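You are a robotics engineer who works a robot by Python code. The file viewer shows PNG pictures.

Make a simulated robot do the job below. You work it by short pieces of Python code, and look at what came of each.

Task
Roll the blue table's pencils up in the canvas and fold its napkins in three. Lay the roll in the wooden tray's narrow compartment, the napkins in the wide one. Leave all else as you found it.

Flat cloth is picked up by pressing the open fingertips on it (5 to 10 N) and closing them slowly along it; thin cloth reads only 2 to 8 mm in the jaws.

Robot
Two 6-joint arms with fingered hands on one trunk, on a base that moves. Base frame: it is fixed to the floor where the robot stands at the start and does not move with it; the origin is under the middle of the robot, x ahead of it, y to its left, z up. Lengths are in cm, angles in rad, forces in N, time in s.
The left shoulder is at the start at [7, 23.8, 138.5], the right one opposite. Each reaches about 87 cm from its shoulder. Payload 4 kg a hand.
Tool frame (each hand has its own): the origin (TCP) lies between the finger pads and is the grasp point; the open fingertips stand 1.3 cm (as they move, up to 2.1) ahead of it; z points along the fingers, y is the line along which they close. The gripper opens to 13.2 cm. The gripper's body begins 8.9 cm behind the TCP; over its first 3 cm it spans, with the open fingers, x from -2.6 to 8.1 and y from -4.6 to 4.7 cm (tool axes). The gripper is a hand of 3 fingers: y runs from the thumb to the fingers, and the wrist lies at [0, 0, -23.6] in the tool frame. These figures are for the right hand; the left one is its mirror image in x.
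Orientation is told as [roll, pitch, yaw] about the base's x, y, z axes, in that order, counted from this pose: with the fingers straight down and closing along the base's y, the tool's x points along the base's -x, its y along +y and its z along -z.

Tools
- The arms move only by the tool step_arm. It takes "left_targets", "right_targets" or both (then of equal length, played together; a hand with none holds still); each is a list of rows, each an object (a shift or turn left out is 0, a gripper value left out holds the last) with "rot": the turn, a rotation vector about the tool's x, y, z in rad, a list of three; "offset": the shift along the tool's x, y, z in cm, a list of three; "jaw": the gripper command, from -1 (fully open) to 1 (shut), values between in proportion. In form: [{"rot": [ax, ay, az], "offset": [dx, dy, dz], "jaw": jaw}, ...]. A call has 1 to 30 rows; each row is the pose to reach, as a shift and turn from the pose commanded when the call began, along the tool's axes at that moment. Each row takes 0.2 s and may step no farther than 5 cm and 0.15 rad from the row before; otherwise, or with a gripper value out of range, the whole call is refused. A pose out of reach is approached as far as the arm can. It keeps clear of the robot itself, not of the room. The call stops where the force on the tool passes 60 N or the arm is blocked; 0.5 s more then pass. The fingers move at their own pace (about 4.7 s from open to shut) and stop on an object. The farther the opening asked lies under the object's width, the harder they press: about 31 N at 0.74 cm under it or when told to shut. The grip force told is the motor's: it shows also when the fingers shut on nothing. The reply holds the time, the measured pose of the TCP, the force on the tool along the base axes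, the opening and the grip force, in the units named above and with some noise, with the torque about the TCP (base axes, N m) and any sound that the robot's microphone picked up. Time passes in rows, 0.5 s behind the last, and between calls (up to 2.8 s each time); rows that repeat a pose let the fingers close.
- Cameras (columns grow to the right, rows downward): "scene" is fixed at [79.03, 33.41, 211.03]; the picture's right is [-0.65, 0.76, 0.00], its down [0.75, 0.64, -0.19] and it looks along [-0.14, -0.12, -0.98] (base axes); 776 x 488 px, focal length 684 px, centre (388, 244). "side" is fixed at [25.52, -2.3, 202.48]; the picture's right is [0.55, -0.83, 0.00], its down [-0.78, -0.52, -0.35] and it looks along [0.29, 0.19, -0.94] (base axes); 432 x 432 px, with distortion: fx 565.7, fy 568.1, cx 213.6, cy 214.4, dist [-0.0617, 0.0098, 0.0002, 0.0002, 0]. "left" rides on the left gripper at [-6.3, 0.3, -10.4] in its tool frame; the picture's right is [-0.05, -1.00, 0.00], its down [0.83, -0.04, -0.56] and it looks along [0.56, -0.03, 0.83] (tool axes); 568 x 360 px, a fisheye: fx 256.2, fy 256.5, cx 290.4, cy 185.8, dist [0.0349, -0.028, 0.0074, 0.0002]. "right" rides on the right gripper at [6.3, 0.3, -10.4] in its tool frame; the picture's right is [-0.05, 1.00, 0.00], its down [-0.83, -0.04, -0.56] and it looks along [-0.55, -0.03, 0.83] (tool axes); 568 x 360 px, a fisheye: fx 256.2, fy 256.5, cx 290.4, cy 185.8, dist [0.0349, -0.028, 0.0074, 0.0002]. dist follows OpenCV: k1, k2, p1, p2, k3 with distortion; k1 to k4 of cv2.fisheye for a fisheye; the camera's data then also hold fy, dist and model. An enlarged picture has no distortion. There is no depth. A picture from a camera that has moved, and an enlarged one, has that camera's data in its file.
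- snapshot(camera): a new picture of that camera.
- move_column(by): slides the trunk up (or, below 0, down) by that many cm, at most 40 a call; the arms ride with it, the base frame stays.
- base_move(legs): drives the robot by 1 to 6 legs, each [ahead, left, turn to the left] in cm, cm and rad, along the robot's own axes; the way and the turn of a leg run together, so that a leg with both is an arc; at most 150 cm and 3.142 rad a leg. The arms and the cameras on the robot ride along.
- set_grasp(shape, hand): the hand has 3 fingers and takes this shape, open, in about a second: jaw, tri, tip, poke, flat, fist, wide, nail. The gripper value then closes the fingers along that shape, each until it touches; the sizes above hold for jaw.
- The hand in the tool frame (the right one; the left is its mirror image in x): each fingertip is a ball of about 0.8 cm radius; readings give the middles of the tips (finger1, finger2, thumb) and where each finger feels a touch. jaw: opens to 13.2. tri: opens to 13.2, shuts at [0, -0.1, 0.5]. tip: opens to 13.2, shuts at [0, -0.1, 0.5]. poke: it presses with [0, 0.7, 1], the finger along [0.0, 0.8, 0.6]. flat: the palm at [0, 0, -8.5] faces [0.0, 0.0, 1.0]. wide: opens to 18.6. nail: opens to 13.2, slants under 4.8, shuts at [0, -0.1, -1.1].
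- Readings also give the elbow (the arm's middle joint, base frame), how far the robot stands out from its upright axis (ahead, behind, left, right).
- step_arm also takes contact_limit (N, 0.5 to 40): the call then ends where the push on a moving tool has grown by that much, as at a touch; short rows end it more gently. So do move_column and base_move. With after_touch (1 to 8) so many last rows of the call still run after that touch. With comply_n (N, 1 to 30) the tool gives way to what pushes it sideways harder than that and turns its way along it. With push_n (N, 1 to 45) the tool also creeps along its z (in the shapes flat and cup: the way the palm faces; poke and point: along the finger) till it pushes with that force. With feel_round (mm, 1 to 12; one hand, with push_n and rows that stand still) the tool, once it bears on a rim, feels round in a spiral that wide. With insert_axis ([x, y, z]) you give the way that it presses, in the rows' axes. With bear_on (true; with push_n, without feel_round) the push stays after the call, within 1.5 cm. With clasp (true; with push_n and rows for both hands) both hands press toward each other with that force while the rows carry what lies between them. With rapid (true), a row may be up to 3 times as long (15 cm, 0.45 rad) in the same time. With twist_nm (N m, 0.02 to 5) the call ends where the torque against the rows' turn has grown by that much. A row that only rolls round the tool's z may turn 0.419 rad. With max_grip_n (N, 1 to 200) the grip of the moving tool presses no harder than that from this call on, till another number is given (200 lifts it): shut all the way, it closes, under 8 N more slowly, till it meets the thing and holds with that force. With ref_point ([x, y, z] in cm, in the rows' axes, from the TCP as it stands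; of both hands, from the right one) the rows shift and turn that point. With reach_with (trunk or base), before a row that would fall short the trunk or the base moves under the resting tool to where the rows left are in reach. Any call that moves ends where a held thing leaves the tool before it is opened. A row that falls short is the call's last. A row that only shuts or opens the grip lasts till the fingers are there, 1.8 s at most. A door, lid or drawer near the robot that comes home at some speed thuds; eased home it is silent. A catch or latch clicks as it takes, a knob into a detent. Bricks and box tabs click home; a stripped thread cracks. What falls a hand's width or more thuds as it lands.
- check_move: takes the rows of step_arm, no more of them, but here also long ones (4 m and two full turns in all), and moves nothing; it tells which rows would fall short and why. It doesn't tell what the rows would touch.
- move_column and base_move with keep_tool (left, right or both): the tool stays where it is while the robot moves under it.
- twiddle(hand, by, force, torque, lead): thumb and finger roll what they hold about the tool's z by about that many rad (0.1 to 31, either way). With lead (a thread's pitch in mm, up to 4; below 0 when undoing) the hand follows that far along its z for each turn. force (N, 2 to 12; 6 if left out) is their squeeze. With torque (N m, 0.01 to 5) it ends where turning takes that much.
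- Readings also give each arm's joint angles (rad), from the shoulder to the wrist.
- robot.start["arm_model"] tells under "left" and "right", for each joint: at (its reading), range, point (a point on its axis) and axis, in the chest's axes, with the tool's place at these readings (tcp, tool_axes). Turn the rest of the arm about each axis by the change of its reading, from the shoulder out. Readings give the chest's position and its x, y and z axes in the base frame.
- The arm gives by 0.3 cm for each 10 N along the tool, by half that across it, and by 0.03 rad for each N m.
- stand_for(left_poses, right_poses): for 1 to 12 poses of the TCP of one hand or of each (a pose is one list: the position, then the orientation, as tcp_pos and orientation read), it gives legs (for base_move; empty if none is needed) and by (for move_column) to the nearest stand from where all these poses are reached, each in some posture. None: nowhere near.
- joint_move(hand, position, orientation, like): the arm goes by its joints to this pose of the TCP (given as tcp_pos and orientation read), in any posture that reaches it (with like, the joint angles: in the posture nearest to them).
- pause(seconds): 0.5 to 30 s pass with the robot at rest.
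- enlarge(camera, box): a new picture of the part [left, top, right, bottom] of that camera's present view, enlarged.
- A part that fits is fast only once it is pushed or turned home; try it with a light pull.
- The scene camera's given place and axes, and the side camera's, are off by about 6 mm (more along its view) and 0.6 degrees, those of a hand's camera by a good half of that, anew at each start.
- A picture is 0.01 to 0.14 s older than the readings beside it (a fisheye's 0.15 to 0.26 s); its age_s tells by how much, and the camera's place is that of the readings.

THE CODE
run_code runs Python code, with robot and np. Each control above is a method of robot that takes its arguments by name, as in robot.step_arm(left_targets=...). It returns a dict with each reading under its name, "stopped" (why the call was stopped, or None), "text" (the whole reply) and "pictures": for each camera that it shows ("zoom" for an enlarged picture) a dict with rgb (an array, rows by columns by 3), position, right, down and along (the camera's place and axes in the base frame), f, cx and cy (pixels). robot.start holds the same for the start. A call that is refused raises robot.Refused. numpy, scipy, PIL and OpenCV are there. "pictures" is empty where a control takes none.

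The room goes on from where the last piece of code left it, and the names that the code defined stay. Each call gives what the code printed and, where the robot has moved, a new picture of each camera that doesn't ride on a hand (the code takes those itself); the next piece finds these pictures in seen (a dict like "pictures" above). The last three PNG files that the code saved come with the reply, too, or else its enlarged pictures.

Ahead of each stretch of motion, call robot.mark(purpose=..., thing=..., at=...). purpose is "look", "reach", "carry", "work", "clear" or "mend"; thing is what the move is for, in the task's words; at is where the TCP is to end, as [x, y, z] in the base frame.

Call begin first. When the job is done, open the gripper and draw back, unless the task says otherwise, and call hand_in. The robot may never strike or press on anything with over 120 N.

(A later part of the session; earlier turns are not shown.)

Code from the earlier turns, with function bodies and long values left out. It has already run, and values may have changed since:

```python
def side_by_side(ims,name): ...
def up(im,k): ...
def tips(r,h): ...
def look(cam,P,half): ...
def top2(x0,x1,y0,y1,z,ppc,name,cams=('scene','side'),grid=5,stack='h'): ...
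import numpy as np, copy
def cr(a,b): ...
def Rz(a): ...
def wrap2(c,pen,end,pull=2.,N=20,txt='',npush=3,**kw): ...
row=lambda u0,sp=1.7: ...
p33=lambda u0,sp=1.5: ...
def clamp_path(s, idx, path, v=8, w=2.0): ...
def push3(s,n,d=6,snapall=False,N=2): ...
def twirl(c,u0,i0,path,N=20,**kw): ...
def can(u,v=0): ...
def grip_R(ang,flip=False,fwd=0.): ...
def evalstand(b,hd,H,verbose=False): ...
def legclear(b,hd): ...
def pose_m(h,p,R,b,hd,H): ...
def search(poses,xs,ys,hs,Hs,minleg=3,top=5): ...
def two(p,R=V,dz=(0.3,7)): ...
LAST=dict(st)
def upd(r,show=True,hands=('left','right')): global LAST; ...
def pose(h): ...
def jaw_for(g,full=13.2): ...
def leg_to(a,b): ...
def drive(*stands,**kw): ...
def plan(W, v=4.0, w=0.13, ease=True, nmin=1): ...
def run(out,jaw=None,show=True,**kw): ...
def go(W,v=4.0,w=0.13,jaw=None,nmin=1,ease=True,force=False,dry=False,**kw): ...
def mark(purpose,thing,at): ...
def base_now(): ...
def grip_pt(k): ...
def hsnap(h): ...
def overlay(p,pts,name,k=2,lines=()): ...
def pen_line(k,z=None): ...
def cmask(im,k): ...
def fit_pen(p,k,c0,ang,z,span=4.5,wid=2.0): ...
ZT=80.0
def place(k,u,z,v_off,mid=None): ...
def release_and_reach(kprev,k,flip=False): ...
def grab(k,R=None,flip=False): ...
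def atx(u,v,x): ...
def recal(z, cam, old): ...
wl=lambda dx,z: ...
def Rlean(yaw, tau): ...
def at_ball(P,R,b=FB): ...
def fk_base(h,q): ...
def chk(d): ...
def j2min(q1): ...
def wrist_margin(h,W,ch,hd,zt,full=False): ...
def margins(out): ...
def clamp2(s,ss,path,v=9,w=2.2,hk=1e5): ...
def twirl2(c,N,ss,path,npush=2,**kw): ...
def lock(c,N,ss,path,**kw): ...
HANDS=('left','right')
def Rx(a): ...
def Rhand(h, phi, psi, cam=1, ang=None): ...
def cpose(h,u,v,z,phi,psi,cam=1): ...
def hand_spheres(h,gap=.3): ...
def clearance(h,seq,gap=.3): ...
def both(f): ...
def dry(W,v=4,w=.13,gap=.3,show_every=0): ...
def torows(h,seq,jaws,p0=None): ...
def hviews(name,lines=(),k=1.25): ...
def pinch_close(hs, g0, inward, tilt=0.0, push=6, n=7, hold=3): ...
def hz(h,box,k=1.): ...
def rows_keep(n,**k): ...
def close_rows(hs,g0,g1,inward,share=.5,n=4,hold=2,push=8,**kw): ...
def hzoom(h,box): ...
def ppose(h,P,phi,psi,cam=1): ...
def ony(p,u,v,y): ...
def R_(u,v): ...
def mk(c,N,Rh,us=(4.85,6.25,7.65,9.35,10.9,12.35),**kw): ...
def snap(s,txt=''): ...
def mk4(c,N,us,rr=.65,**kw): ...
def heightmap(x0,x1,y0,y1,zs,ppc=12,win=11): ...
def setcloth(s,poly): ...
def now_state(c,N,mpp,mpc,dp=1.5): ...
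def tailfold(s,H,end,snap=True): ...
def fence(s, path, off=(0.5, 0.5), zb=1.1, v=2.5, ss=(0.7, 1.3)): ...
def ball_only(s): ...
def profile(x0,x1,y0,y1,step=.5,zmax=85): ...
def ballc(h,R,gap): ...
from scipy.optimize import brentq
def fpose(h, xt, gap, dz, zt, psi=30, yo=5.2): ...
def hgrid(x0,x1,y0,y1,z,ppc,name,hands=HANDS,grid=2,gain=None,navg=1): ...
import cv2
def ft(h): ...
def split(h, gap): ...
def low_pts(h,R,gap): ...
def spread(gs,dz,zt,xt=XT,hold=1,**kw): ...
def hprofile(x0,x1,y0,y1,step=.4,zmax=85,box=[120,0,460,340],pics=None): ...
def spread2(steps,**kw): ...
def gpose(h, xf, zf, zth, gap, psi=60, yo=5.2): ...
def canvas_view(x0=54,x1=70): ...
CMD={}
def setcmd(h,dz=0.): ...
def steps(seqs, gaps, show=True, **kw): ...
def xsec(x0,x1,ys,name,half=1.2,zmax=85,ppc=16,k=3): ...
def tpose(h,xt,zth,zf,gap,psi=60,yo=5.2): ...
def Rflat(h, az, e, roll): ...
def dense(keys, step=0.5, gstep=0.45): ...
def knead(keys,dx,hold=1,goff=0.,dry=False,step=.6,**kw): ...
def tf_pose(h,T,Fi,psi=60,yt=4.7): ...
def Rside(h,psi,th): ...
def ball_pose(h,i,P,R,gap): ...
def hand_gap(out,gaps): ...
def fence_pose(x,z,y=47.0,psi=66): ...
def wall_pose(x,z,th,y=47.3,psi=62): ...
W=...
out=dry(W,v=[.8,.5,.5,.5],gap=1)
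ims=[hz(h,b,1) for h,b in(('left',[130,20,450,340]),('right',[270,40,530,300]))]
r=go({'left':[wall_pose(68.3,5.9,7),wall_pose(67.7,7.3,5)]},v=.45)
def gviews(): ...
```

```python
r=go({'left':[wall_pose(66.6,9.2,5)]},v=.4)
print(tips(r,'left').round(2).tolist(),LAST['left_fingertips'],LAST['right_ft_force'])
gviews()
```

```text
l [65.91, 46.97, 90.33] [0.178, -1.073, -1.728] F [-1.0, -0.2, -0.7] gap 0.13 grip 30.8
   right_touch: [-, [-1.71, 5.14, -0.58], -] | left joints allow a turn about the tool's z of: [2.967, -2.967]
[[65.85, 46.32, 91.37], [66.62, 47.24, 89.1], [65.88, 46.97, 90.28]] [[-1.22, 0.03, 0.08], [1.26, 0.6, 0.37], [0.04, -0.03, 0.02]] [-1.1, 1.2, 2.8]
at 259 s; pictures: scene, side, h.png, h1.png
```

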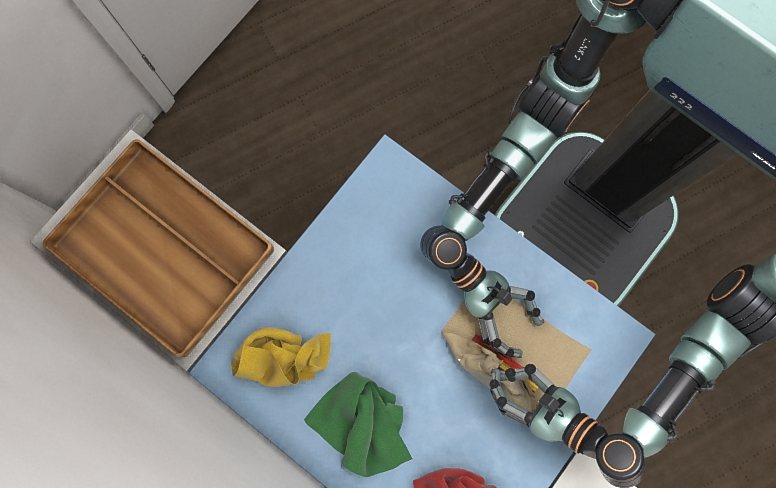

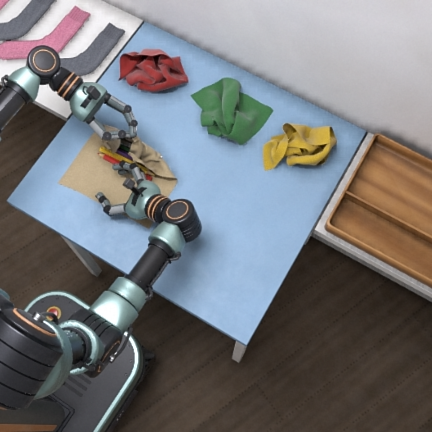

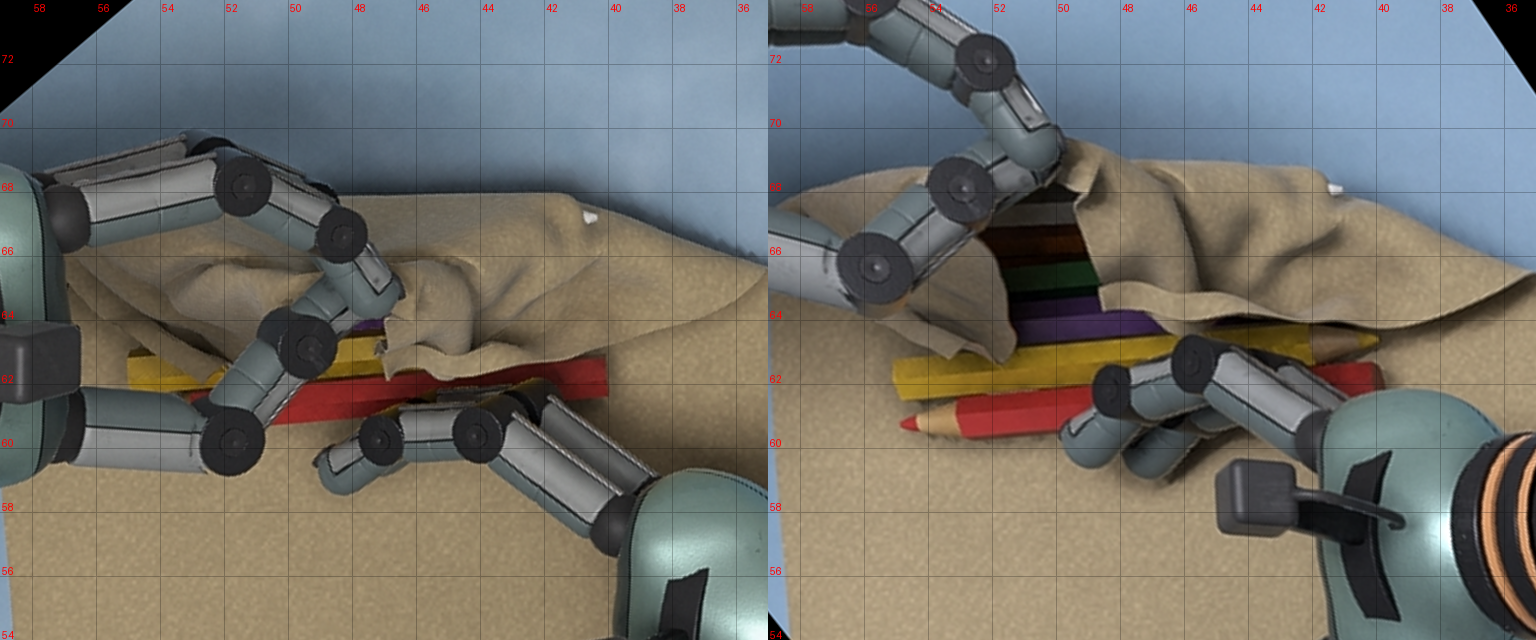

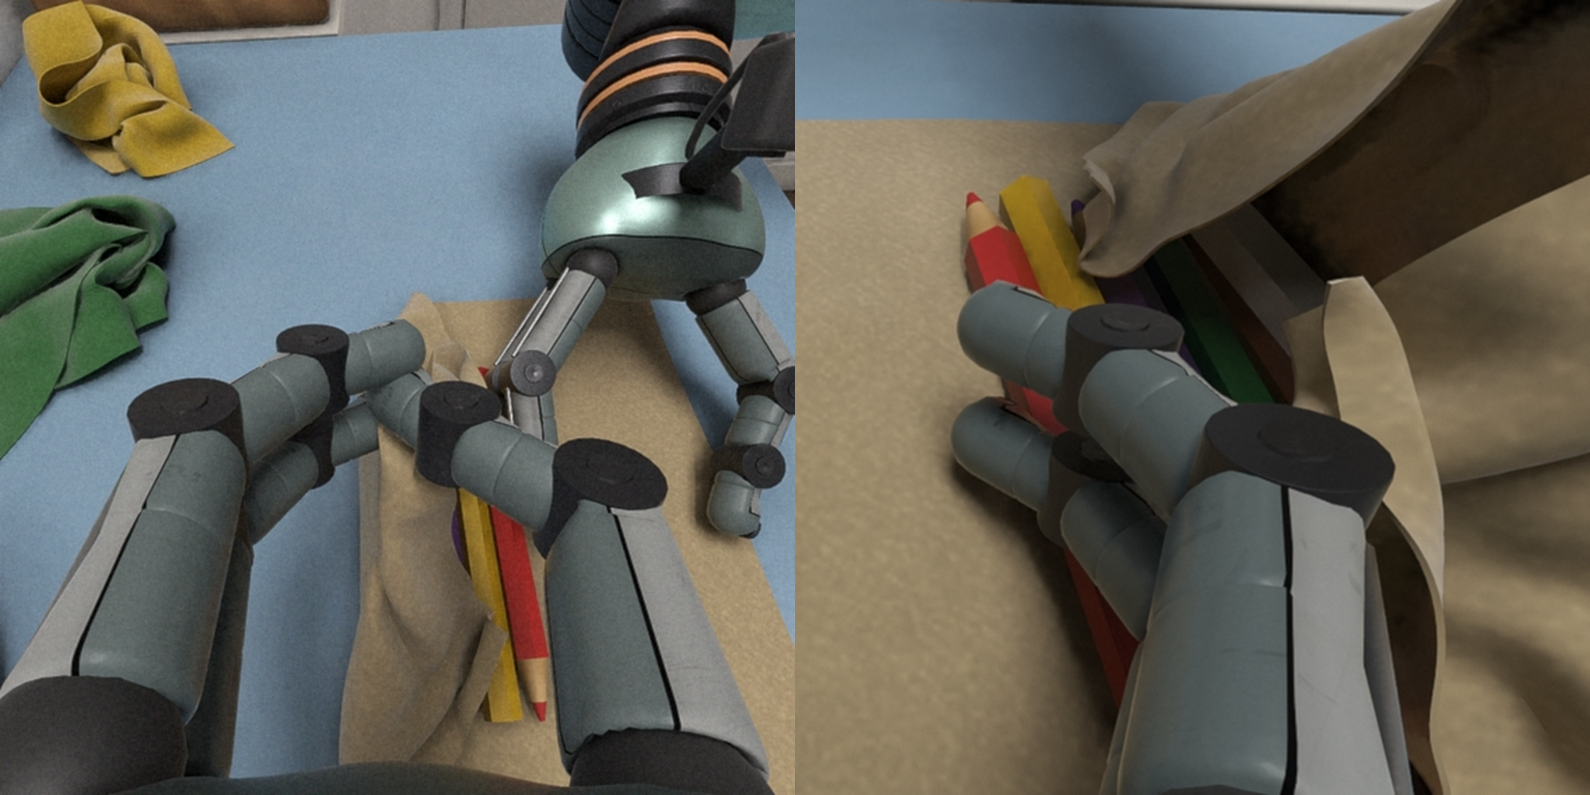

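```python
W={'left':[wall_pose(64.2,8.9,7),wall_pose(61.8,7.6,10)]}
out,kn=plan({'left':[pose('left')]+W['left']},.5,.13); print(hand_gap({'left':out['left'],'right':[pose('right')]*len(out['left'])},{'left':0,'right':5.8}))
r=go(W,v=.5)
print(tips(r,'left').round(2).tolist(),LAST['left_fingertips'],LAST['right_ft_force'],LAST['left_ft_force'])
gviews()
```

```text
[4.6 4.3 4.  3.7 3.5 3.3 3.1 2.8 2.6 2.4 2.1 1.9]
l [61.01, 46.89, 88.72] [0.36, -1.056, -1.883] F [-1.2, -0.5, -0.2] gap 0.13 grip 31.2
   right_touch: [-, [-1.75, 5.04, -0.33], -] | left joints allow a turn about the tool's z of: [2.793, -2.967]
[[60.86, 46.25, 89.75], [61.82, 47.16, 87.56], [60.99, 46.89, 88.67]] [[-1.22, 0.03, 0.08], [1.26, 0.6, 0.37], [0.04, -0.03, 0.02]] [-1.3, 1.0, 1.9] [-1.2, -0.5, -0.2]
at 265 s; pictures: scene, side, h.png, h1.png
```

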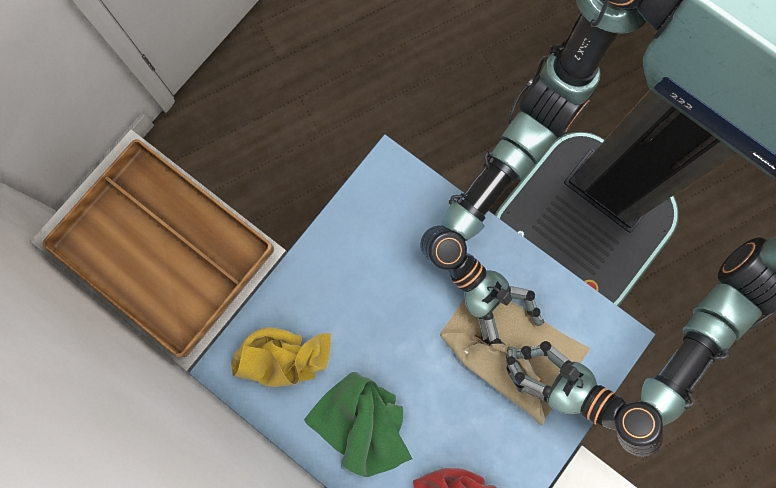

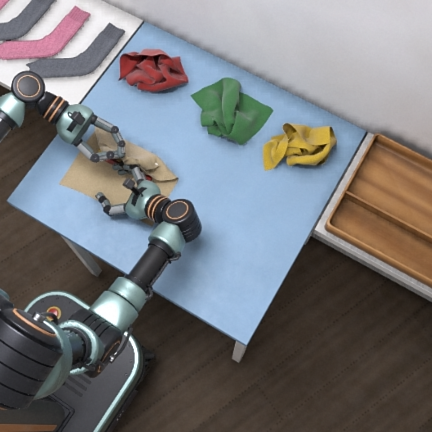

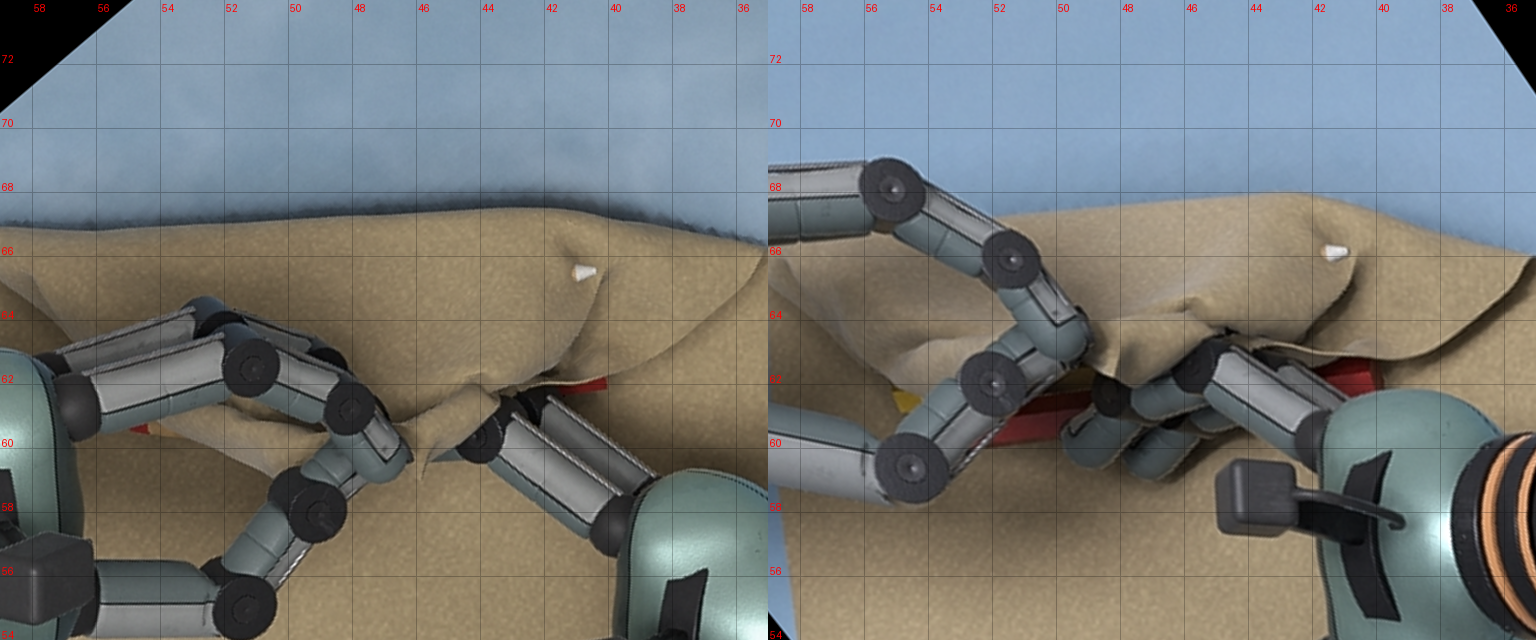

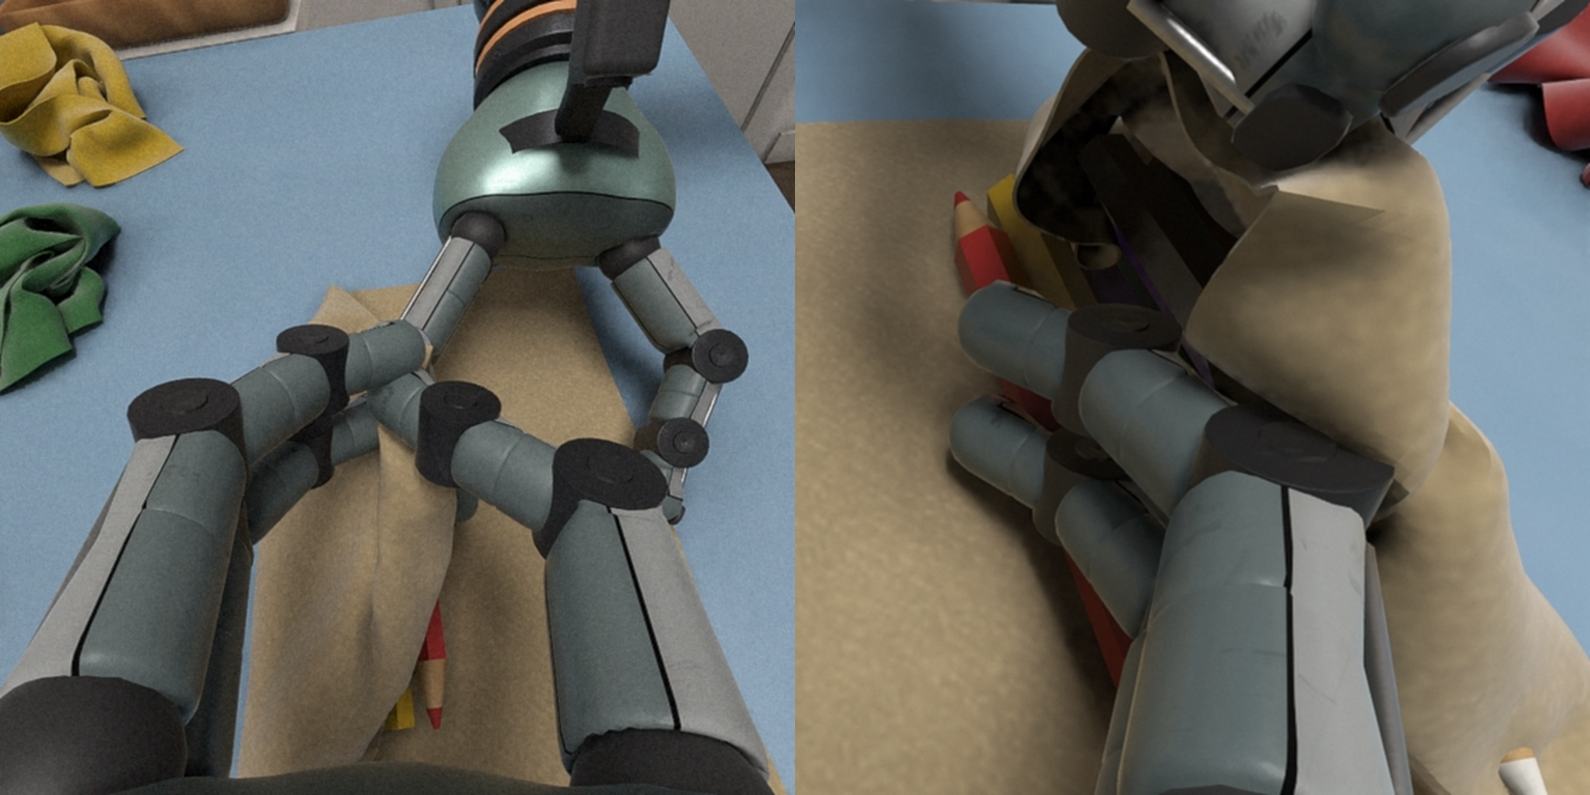

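```python
r=go({'left':[wall_pose(60.9,8.6,10)]},v=.35)
print(tips(r,'left').round(2).tolist(),LAST['left_fingertips'],LAST['right_ft_force'],LAST['left_ft_force'])
gviews()
```

```text
l [60.14, 47.01, 89.68] [0.367, -1.049, -1.89] F [-0.8, -0.5, -0.9] gap 0.13 grip 30.8
   right_touch: [-, [-1.66, 4.98, -0.3], -] | left joints allow a turn about the tool's z of: [2.793, -2.967]
[[59.99, 46.36, 90.71], [60.96, 47.28, 88.52], [60.12, 47.01, 89.63]] [[-1.22, 0.03, 0.08], [1.26, 0.6, 0.37], [0.04, -0.03, 0.02]] [-1.3, 1.3, 2.2] [-0.8, -0.5, -0.9]
at 270 s; pictures: scene, side, h.png, h1.png
```

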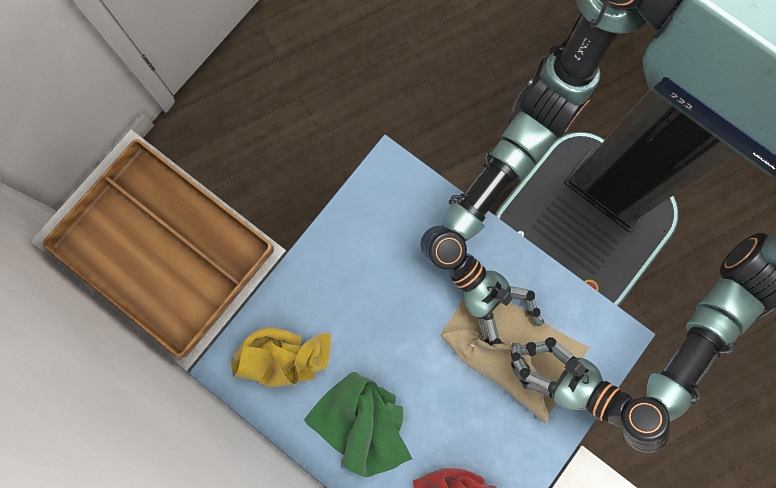

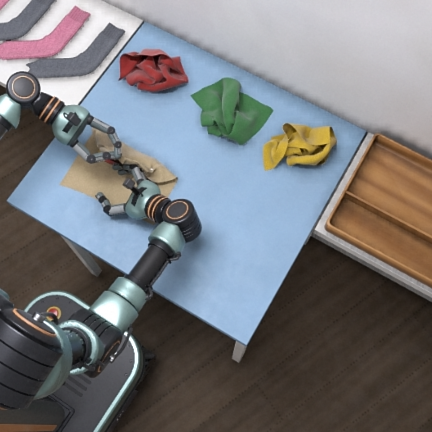

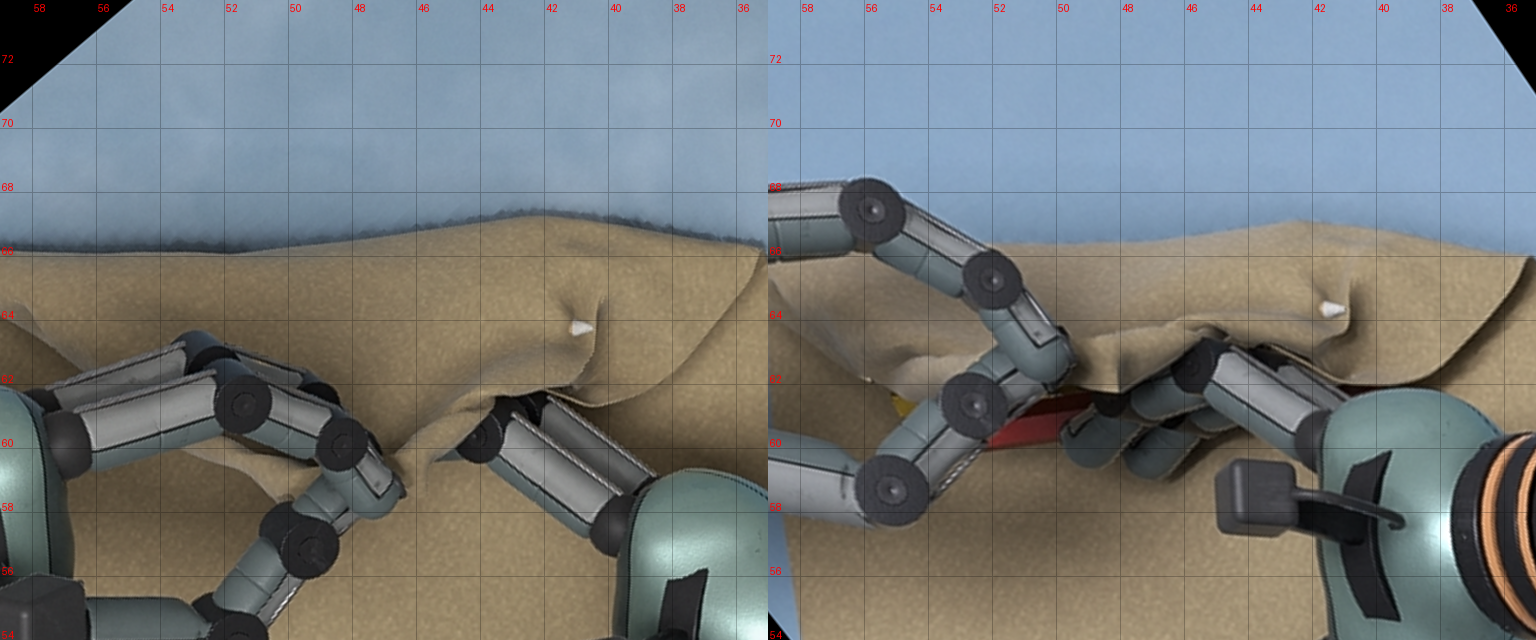

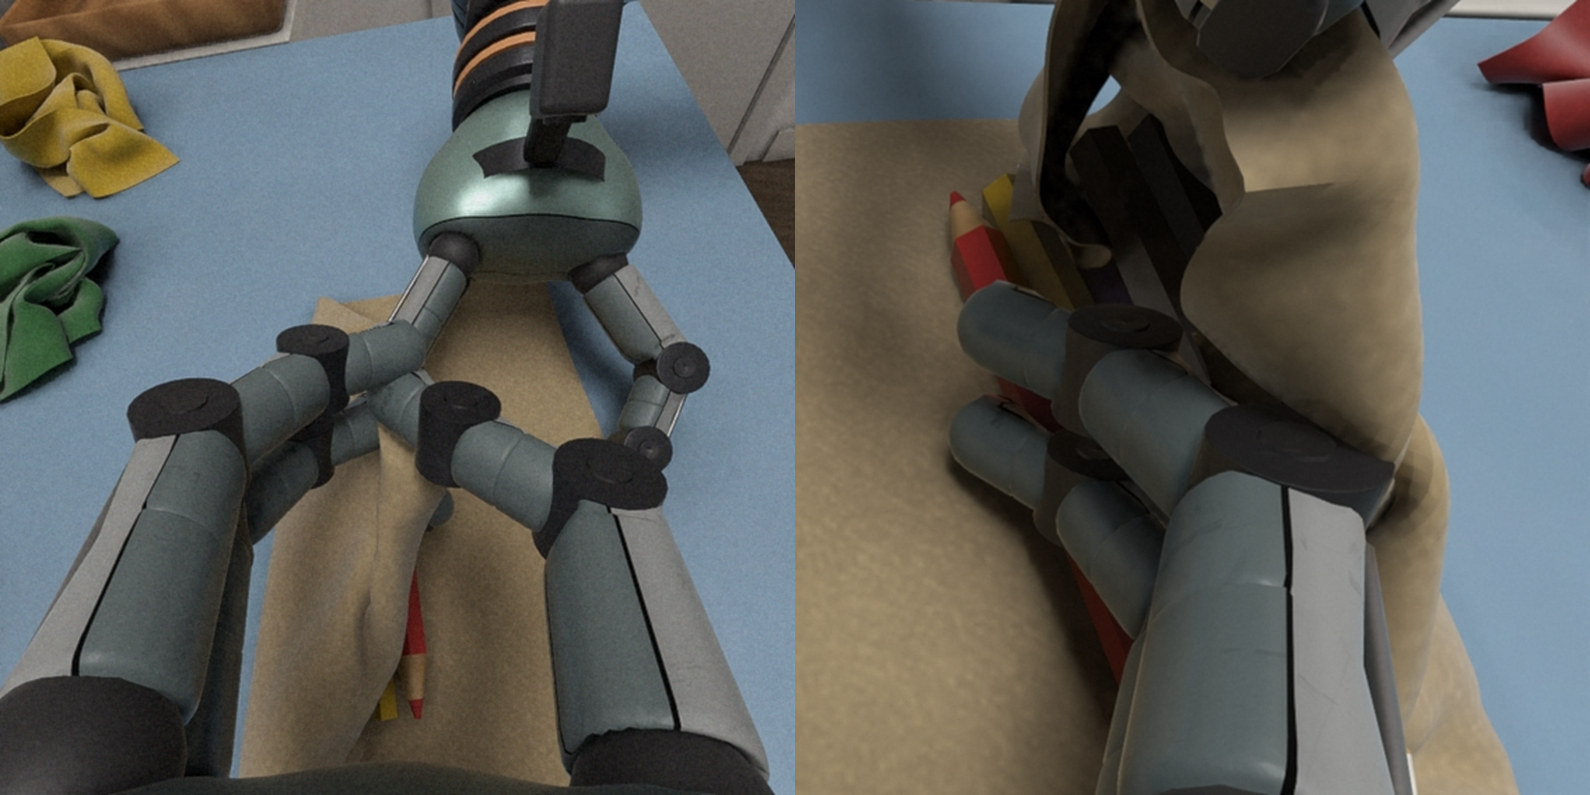

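```python
def bright(a,g=.45): return (255*(np.asarray(a)/255.)**g).astype(np.uint8)
im=np.mean([hz('right',[330,70,460,200]) for _ in range(3)],0)
p=look('side',[62,48,83],7)
side_by_side([cv2.resize(bright(im),(800,800)),cv2.resize(bright(p['rgb'],.7),(800,800))],'h1.png')
top2(44,72,30,64,80.1,23,'t.png',grid=2)
```

```text
at 274 s; pictures: h1.png, t.png
```

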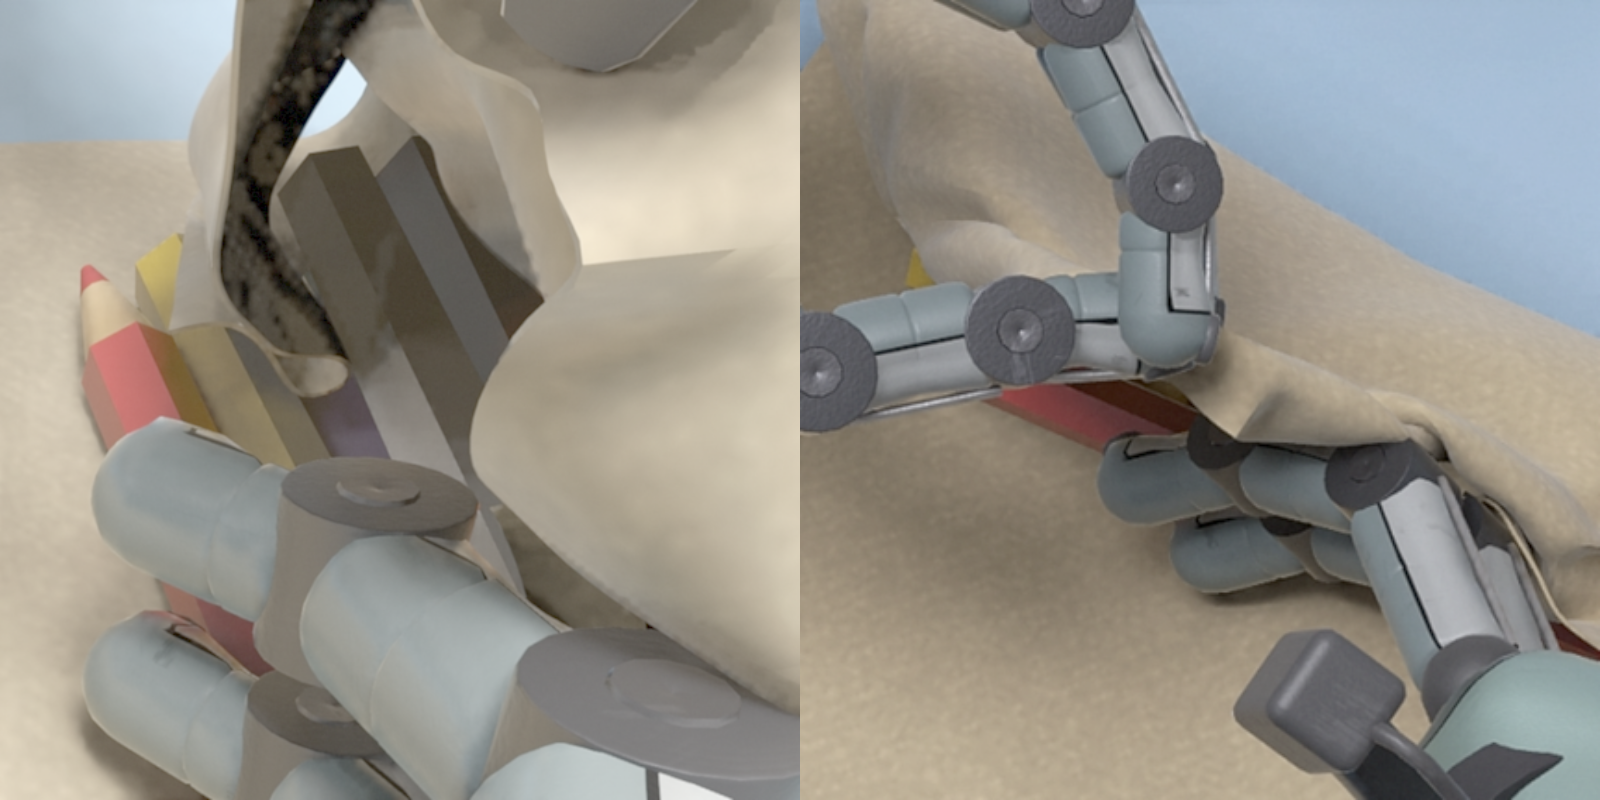

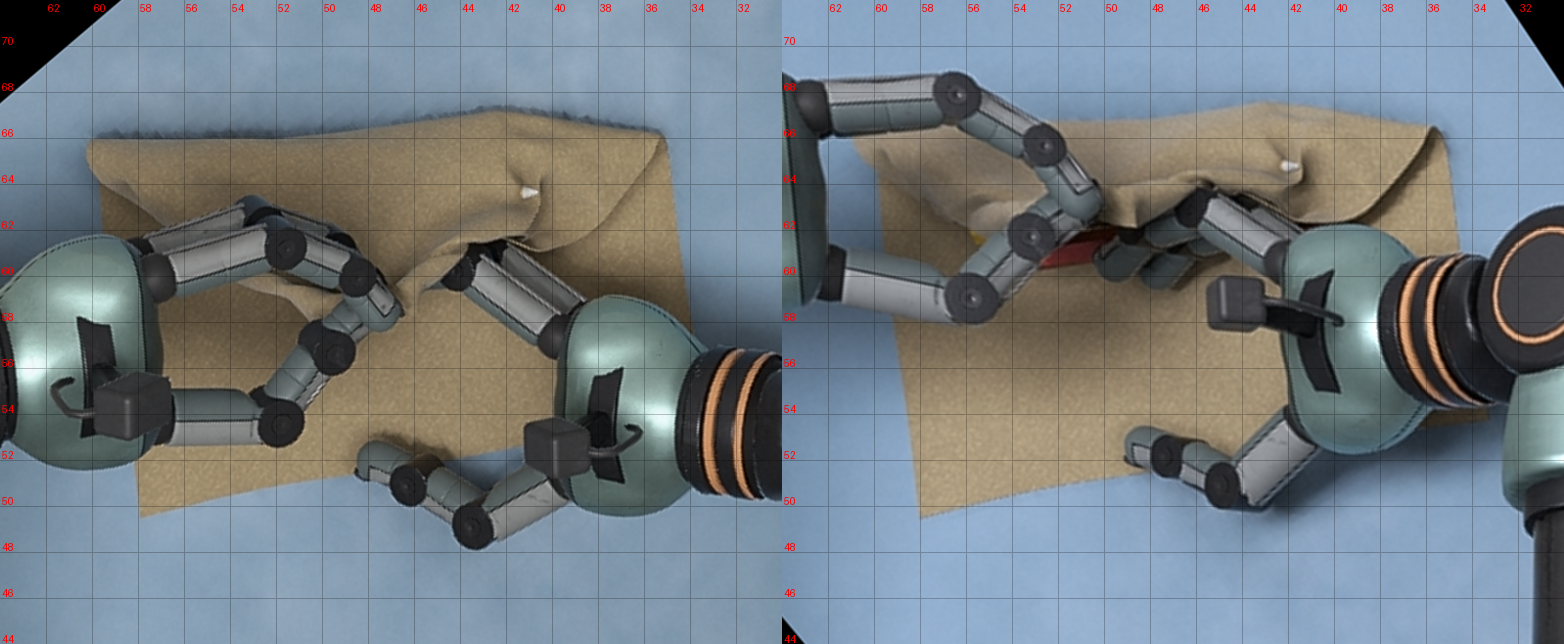

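```python
setcmd('left'); setcmd('right',-.05)
def fence2(x,y,z,az=62,e=26):
    R=Rflat('right',az,e,7); return np.array([x,y,ZT+z])-ballc('right',R,5.78)[2],R
u=np.array([np.cos(.14),np.sin(.14)])
def wl(s):
    L=7.7-s-.35; a=np.radians(50-5*s/4.4); return wall_pose(65.8+s*u[0]-L*np.cos(a),2.6+L*np.sin(a),10,y=47.3+s*u[1])
W={'right':[fence2(59.6,46.5,1.15,76,25),fence2(59.8,46.4,1.1)]+[fence2(60.05+s*u[0],46.4+s*u[1],1.1) for s in(.2,2.2,4.2)],
   'left':[wall_pose(61.1,8.4,10),wl(0)]+[wl(s) for s in(.2,2.2,4.2)]}
print([b.round(2) for b in np.array(ballc('right',W['right'][-1][1],5.78))+W['right'][-1][0]])
out=dry(W,v=[.6,.6,.5,.45,.45],w=.1,gap=1); print(hand_gap(out,{'left':0,'right':5.8}),clearance('right',out['right'],5.8)[:,0].min())
```

```text
[array([57.59, 50.56, 81.39]), array([64.44, 48.05, 83.24]), array([64.21, 46.99, 81.1 ])]
rows 23 knots [ 2  5  6 14 22] {'right': (-0.01, 5, 0.41, [-0.02, -0.16, 0.0, 1.43, 0.96, -1.03, -0.02]), 'left': (0.07, 0, 0.01, [0.48, -0.05, 0.0, 0.93, 1.06, -1.41, -0.29])}
right table clearance at knots [ 0. -0. -0. -0. -0.] min -0.02 wall 36.2
left table clearance at knots [7.5 7.2 7.  5.4 4. ] min 4.01 wall 27.9
['every row is in reach'] 
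[2.7 2.7 2.7 2.6 2.6 2.4 2.2 2.1 1.9 1.8 1.7 1.6 1.5 1.4 1.2 1.  0.9 0.8 0.7 0.6 0.5 0.5 0.5] 0.24555097540449822
at 275 s; pictures: scene, side
```

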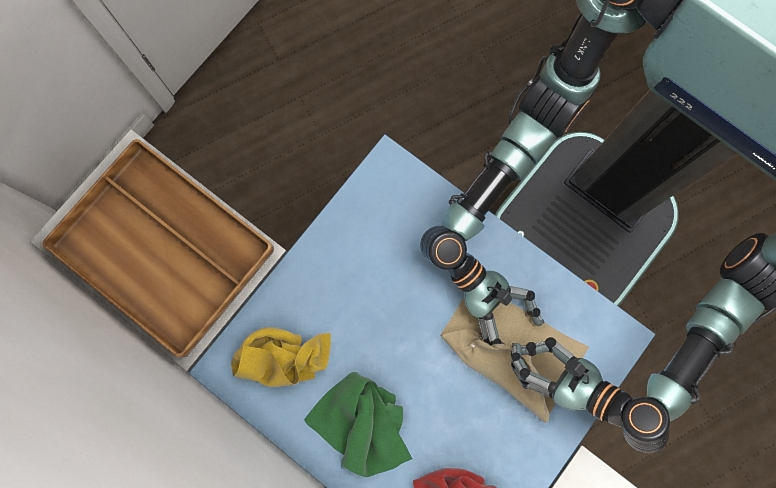

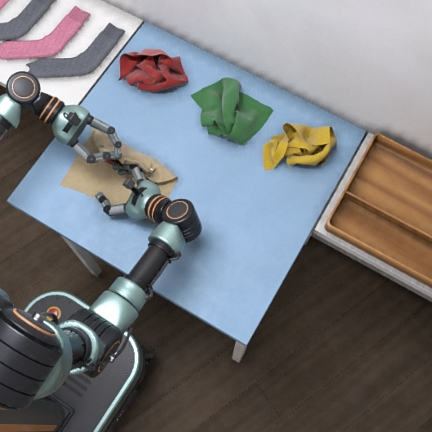

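```python
def wl(s):
    L=7.7-s-.35; a=np.radians(50+6*s/4.4); return wall_pose(65.8+s*u[0]-L*np.cos(a),2.6+L*np.sin(a),10-3*s,y=47.3+s*u[1])
AZ=65
W={'right':[fence2(59.6,46.5,1.15,77,25),fence2(59.8,46.4,1.1,AZ)]+[fence2(60.05+s*u[0],46.4+s*u[1],1.1,AZ) for s in(.2,2.2,4.2)],
   'left':[wall_pose(61.1,8.4,10),wl(0)]+[wl(s) for s in(.2,2.2,4.2)]}
out,kn=plan({h:[pose(h)]+W[h] for h in W},[.6,.6,.5,.45,.45],.1); print(hand_gap(out,{'left':0,'right':5.8}),margins(out))
mark('work','pencil bundle: slide it back into the flap',W['right'][-1][0])
r=go({h:W[h][:4] for h in W},v=[.6,.6,.5,.45],w=.1)
for h in HANDS: print(tips(r,h).round(2).tolist())
top2(46,74,30,64,80.8,23,'t.png',grid=2)
im=hz('right',[290,40,500,250]); side_by_side([up(hz('left',[130,20,450,340]),1.4),up(bright(im,.6),1.4)],'h1.png')
```

```text
[2.7 2.7 2.7 2.6 2.5 2.4 2.2 2.1 2.  2.  1.9 1.9 1.9 1.8 1.7 1.6 1.6 1.5 1.4 1.4 1.3 1.3 1.3] {'right': (0.01, 4, 0.0, [0.01, -0.14, 0.0, 1.41, 0.99, -1.08, -0.04]), 'left': (0.07, 0, 0.02, [0.63, -0.05, 0.0, 0.71, 1.05, -1.47, -0.15])}
r [58.69, 48.29, 81.89] [0.243, 1.105, -1.731] F [-0.8, 0.5, 0.3] gap 5.79 grip 0.0
l [64.17, 47.18, 87.85] [0.133, -1.08, -1.695] F [-1.0, -0.6, -0.2] gap 0.13 grip 31.1
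   left joints allow a turn about the tool's z of: [2.793, -2.967] | right joints allow a turn about the tool's z of: [2.967, -2.967]
[[64.13, 46.54, 88.89], [64.85, 47.44, 86.6], [64.14, 47.18, 87.8]]
[[62.44, 47.92, 83.0], [62.23, 46.74, 81.02], [55.35, 49.98, 81.36]]
at 280 s; pictures: scene, side, t.png, h1.png
```

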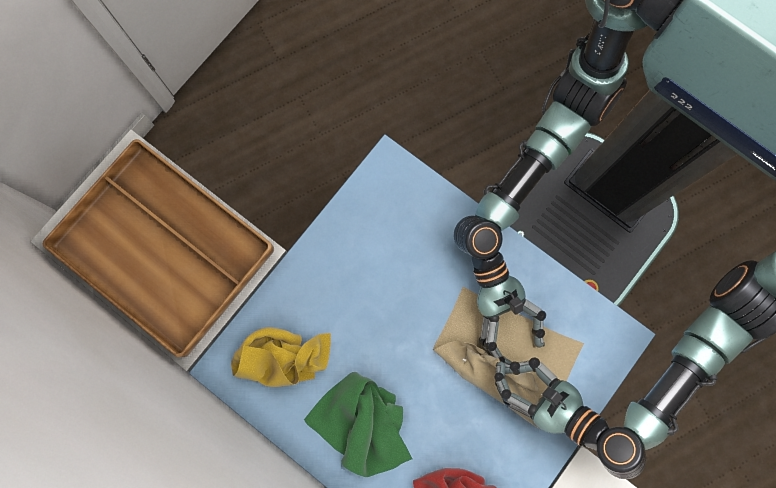

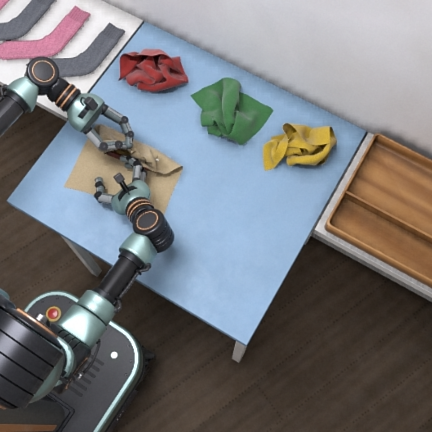

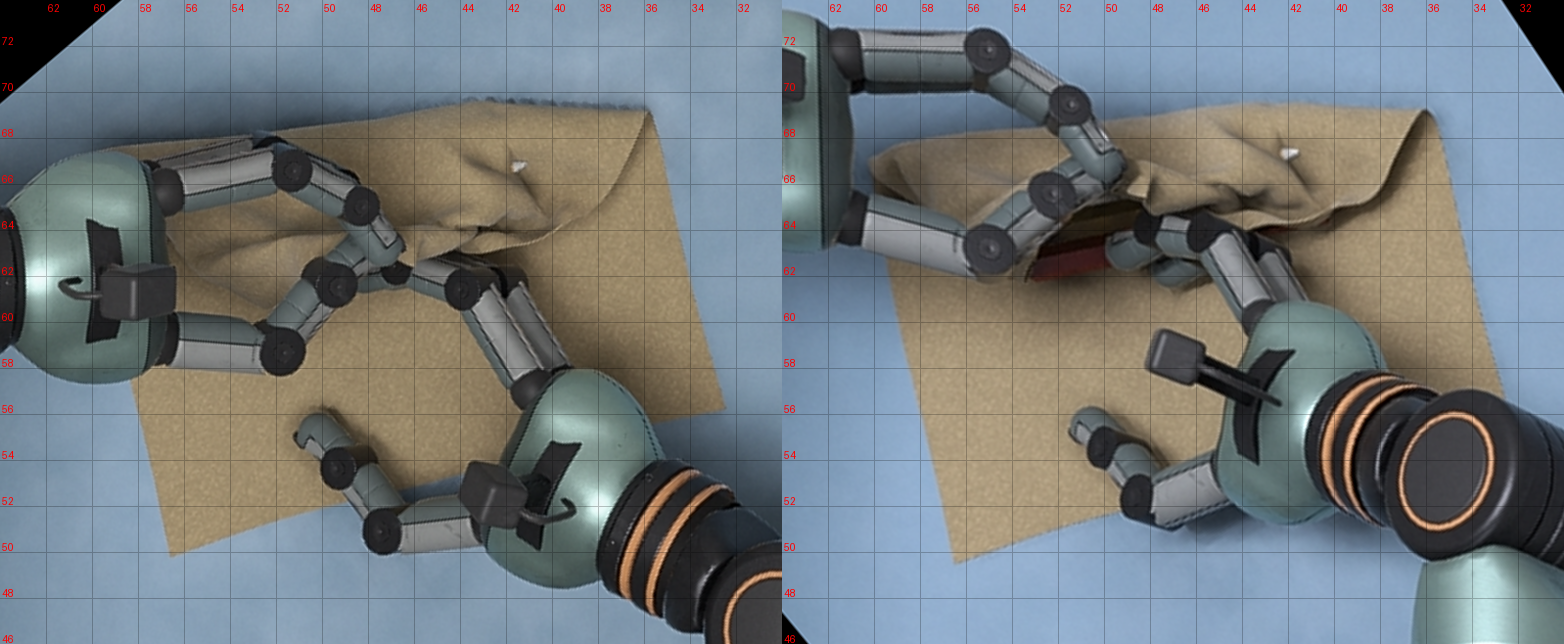

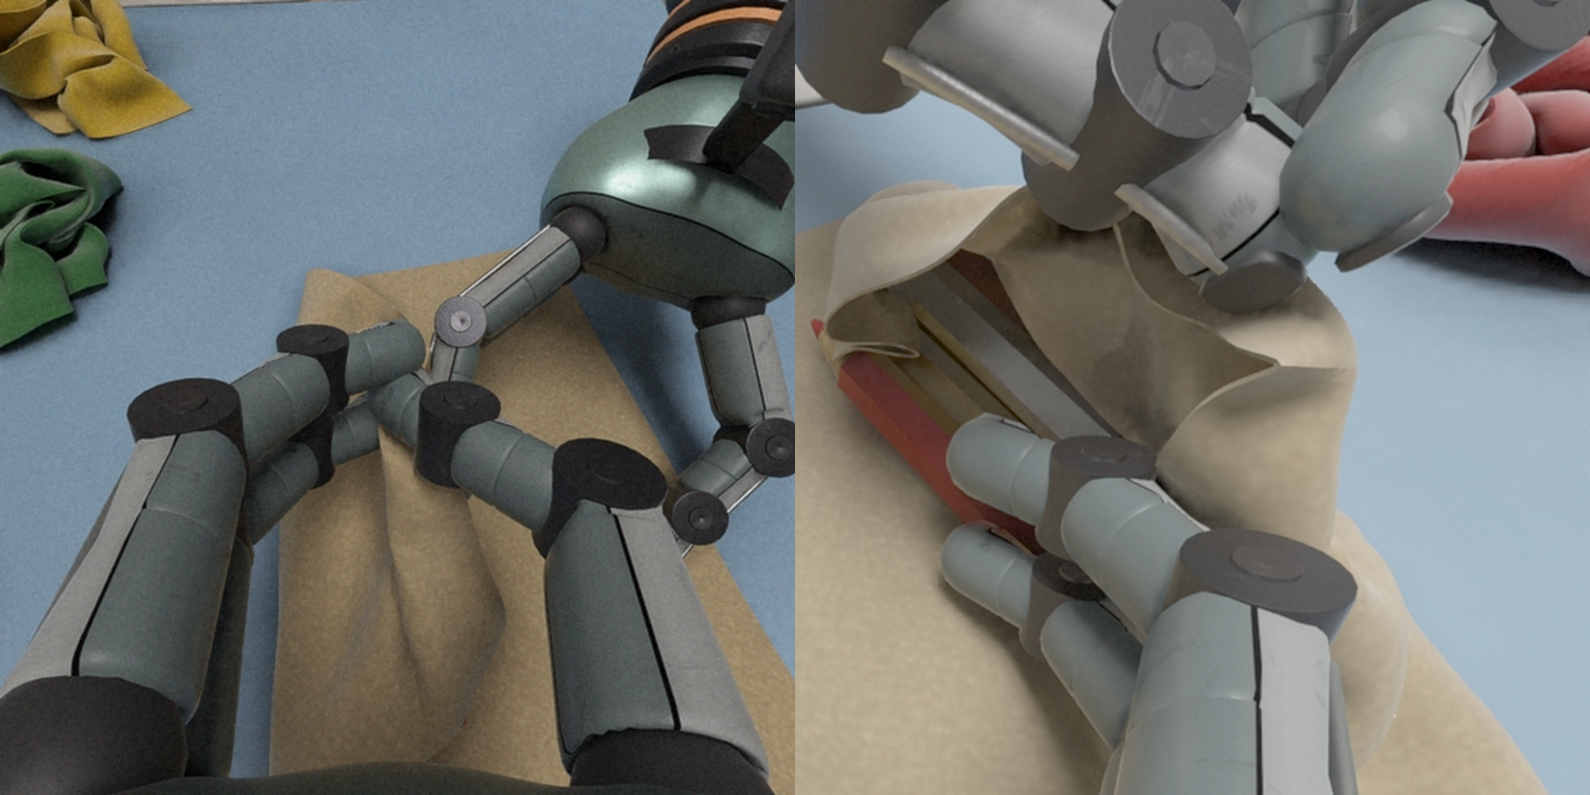

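```python
setcmd('left'); setcmd('right'); F0={h:ft(h) for h in HANDS}
AZ,EL=73,15
def pinfence(T,gap,zth,zf,az=AZ,e=EL):
    # thumb ball centre at T (x,y), height zth; outer finger ball centre at height zf
    f=lambda ro:(lambda B:B[2][2]-B[0][2]-(zf-zth))(ballc('right',Rflat('right',az,e,ro),gap))
    R=Rflat('right',az,e,brentq(f,-20,50)); B=ballc('right',R,gap); p=np.array([T[0],T[1],ZT+zth])-B[0]; return (p,R),p+B[2]
(P,fb)=pinfence((0,0),5.8,.8,1.08); TH=np.array([62.1,46.0])-fb[:2]; print(TH)
P1,_=pinfence(TH-[.15,0],5.8,1.3,1.3,68,21); P2,fb=pinfence(TH,5.8,1.0,1.15); P3,fb=pinfence(TH,5.8,.72,1.03)
W={'right':[P1,P2,P3],'left':[wall_pose(65.1,6.3,3,46.8),wall_pose(65.3,5.9,3,46.0),wall_pose(65.3,5.9,3,45.9)]}
out,kn=plan({h:[pose(h)]+W[h] for h in W},[.5,.5,.15],.08); print(hand_gap(out,{'left':0,'right':5.8}),margins(out))
S=hand_spheres('right',5.8); Q=P3[0]+S[:,:3]@P3[1].T; print(np.c_[Q,S[:,3]][4:12].round(2)); print(clearance('right',out['right'],5.8)[:,:2].round(2).tolist())
```

```text
[54.844 48.053]
[1.9 2.  2.  1.9 1.6 1.3 1.4 1.4] {'right': (0.03, 0, 0.02, [0.05, -0.03, 0.0, 1.22, 1.37, -1.19, -0.42]), 'left': (0.09, 6, 0.02, [0.43, -0.1, 0.0, 1.05, 1.0, -1.48, -0.11])}
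[[62.05 46.02 81.02  0.85]
 [62.5  46.65 80.88  0.27]
 [62.67 44.18 81.69  0.95]
 [62.42 41.36 82.56  1.05]
 [54.96 48.1  80.72  0.85]
 [54.94 48.86 80.48  0.27]
 [53.39 46.8  80.93  0.95]
 [51.99 44.27 81.56  1.05]]
[[0.21, 4.0], [0.31, 4.0], [0.38, 4.0], [0.43, 4.0], [0.37, 8.0], [0.17, 8.0], [-0.03, 8.0], [-0.13, 8.0]]
at 280 s; pictures: none, as the robot has not moved
```

```python
AZ,EL=66,15
pf=lambda T,g,zt,zf,e=EL:pinfence(T,g,zt,zf,AZ,e)
(P,fb)=pf((0,0),5.8,.8,1.08); TH=np.array([62.1,46.4])-fb[:2]; print(TH)
W={'right':[pf(TH-[.1,0],5.8,1.25,1.25,21)[0],pf(TH,5.8,1.05,1.2)[0],pf(TH,5.8,.72,1.0)[0]],'left':[wall_pose(65.1,6.3,3,46.8),wall_pose(65.3,5.9,3,46.0),wall_pose(65.3,5.9,3,45.9)]}
out,kn=plan({h:[pose(h)]+W[h] for h in W},[.5,.5,.15],.08); print(hand_gap(out,{'left':0,'right':5.8}),margins(out))
mark('reach','canvas tail (pin it with the thumb)',W['right'][-1][0])
r=go(W,v=[.5,.5,.15],w=.08)
CMD['right']=W['right'][-1]; CMD['left']=W['left'][-1]
print(split('right',5.8),tips(r,'right').round(2).tolist())
def gv2():
    top2(46,76,30,64,80.8,23,'t.png',grid=2)
    side_by_side([up(hz('left',[130,20,450,340]),1.4),up(bright(hz('right',[250,20,530,300]),.7),1.4)],'h1.png')
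gv2()
```

```text
[55.148 49.322]
[1.8 1.6 1.4 1.3 1.4 1.5 1.5] {'right': (0.03, 0, 0.0, [-0.03, -0.08, 0.0, 1.31, 1.34, -1.06, -0.39]), 'left': (0.09, 5, 0.01, [0.43, -0.1, 0.0, 1.05, 1.0, -1.48, -0.11])}
r [58.46, 47.59, 81.7] [0.642, 1.243, -1.332] F [-0.7, 0.8, 3.0] gap 5.79 grip 0.1
l [64.63, 45.52, 87.06] [0.105, -1.08, -1.663] F [-1.2, -0.3, -0.4] gap 0.13 grip 31.4
   left joints allow a turn about the tool's z of: [2.793, -2.967] | right joints allow a turn about the tool's z of: [3.316, -2.618]
(array([0.1, 0.3, 2.7]), np.float64(3.2), np.float64(-0.5)) [[62.02, 47.13, 83.3], [62.15, 46.24, 81.16], [55.17, 49.28, 80.92]]
at 282 s; pictures: scene, side, t.png, h1.png
```

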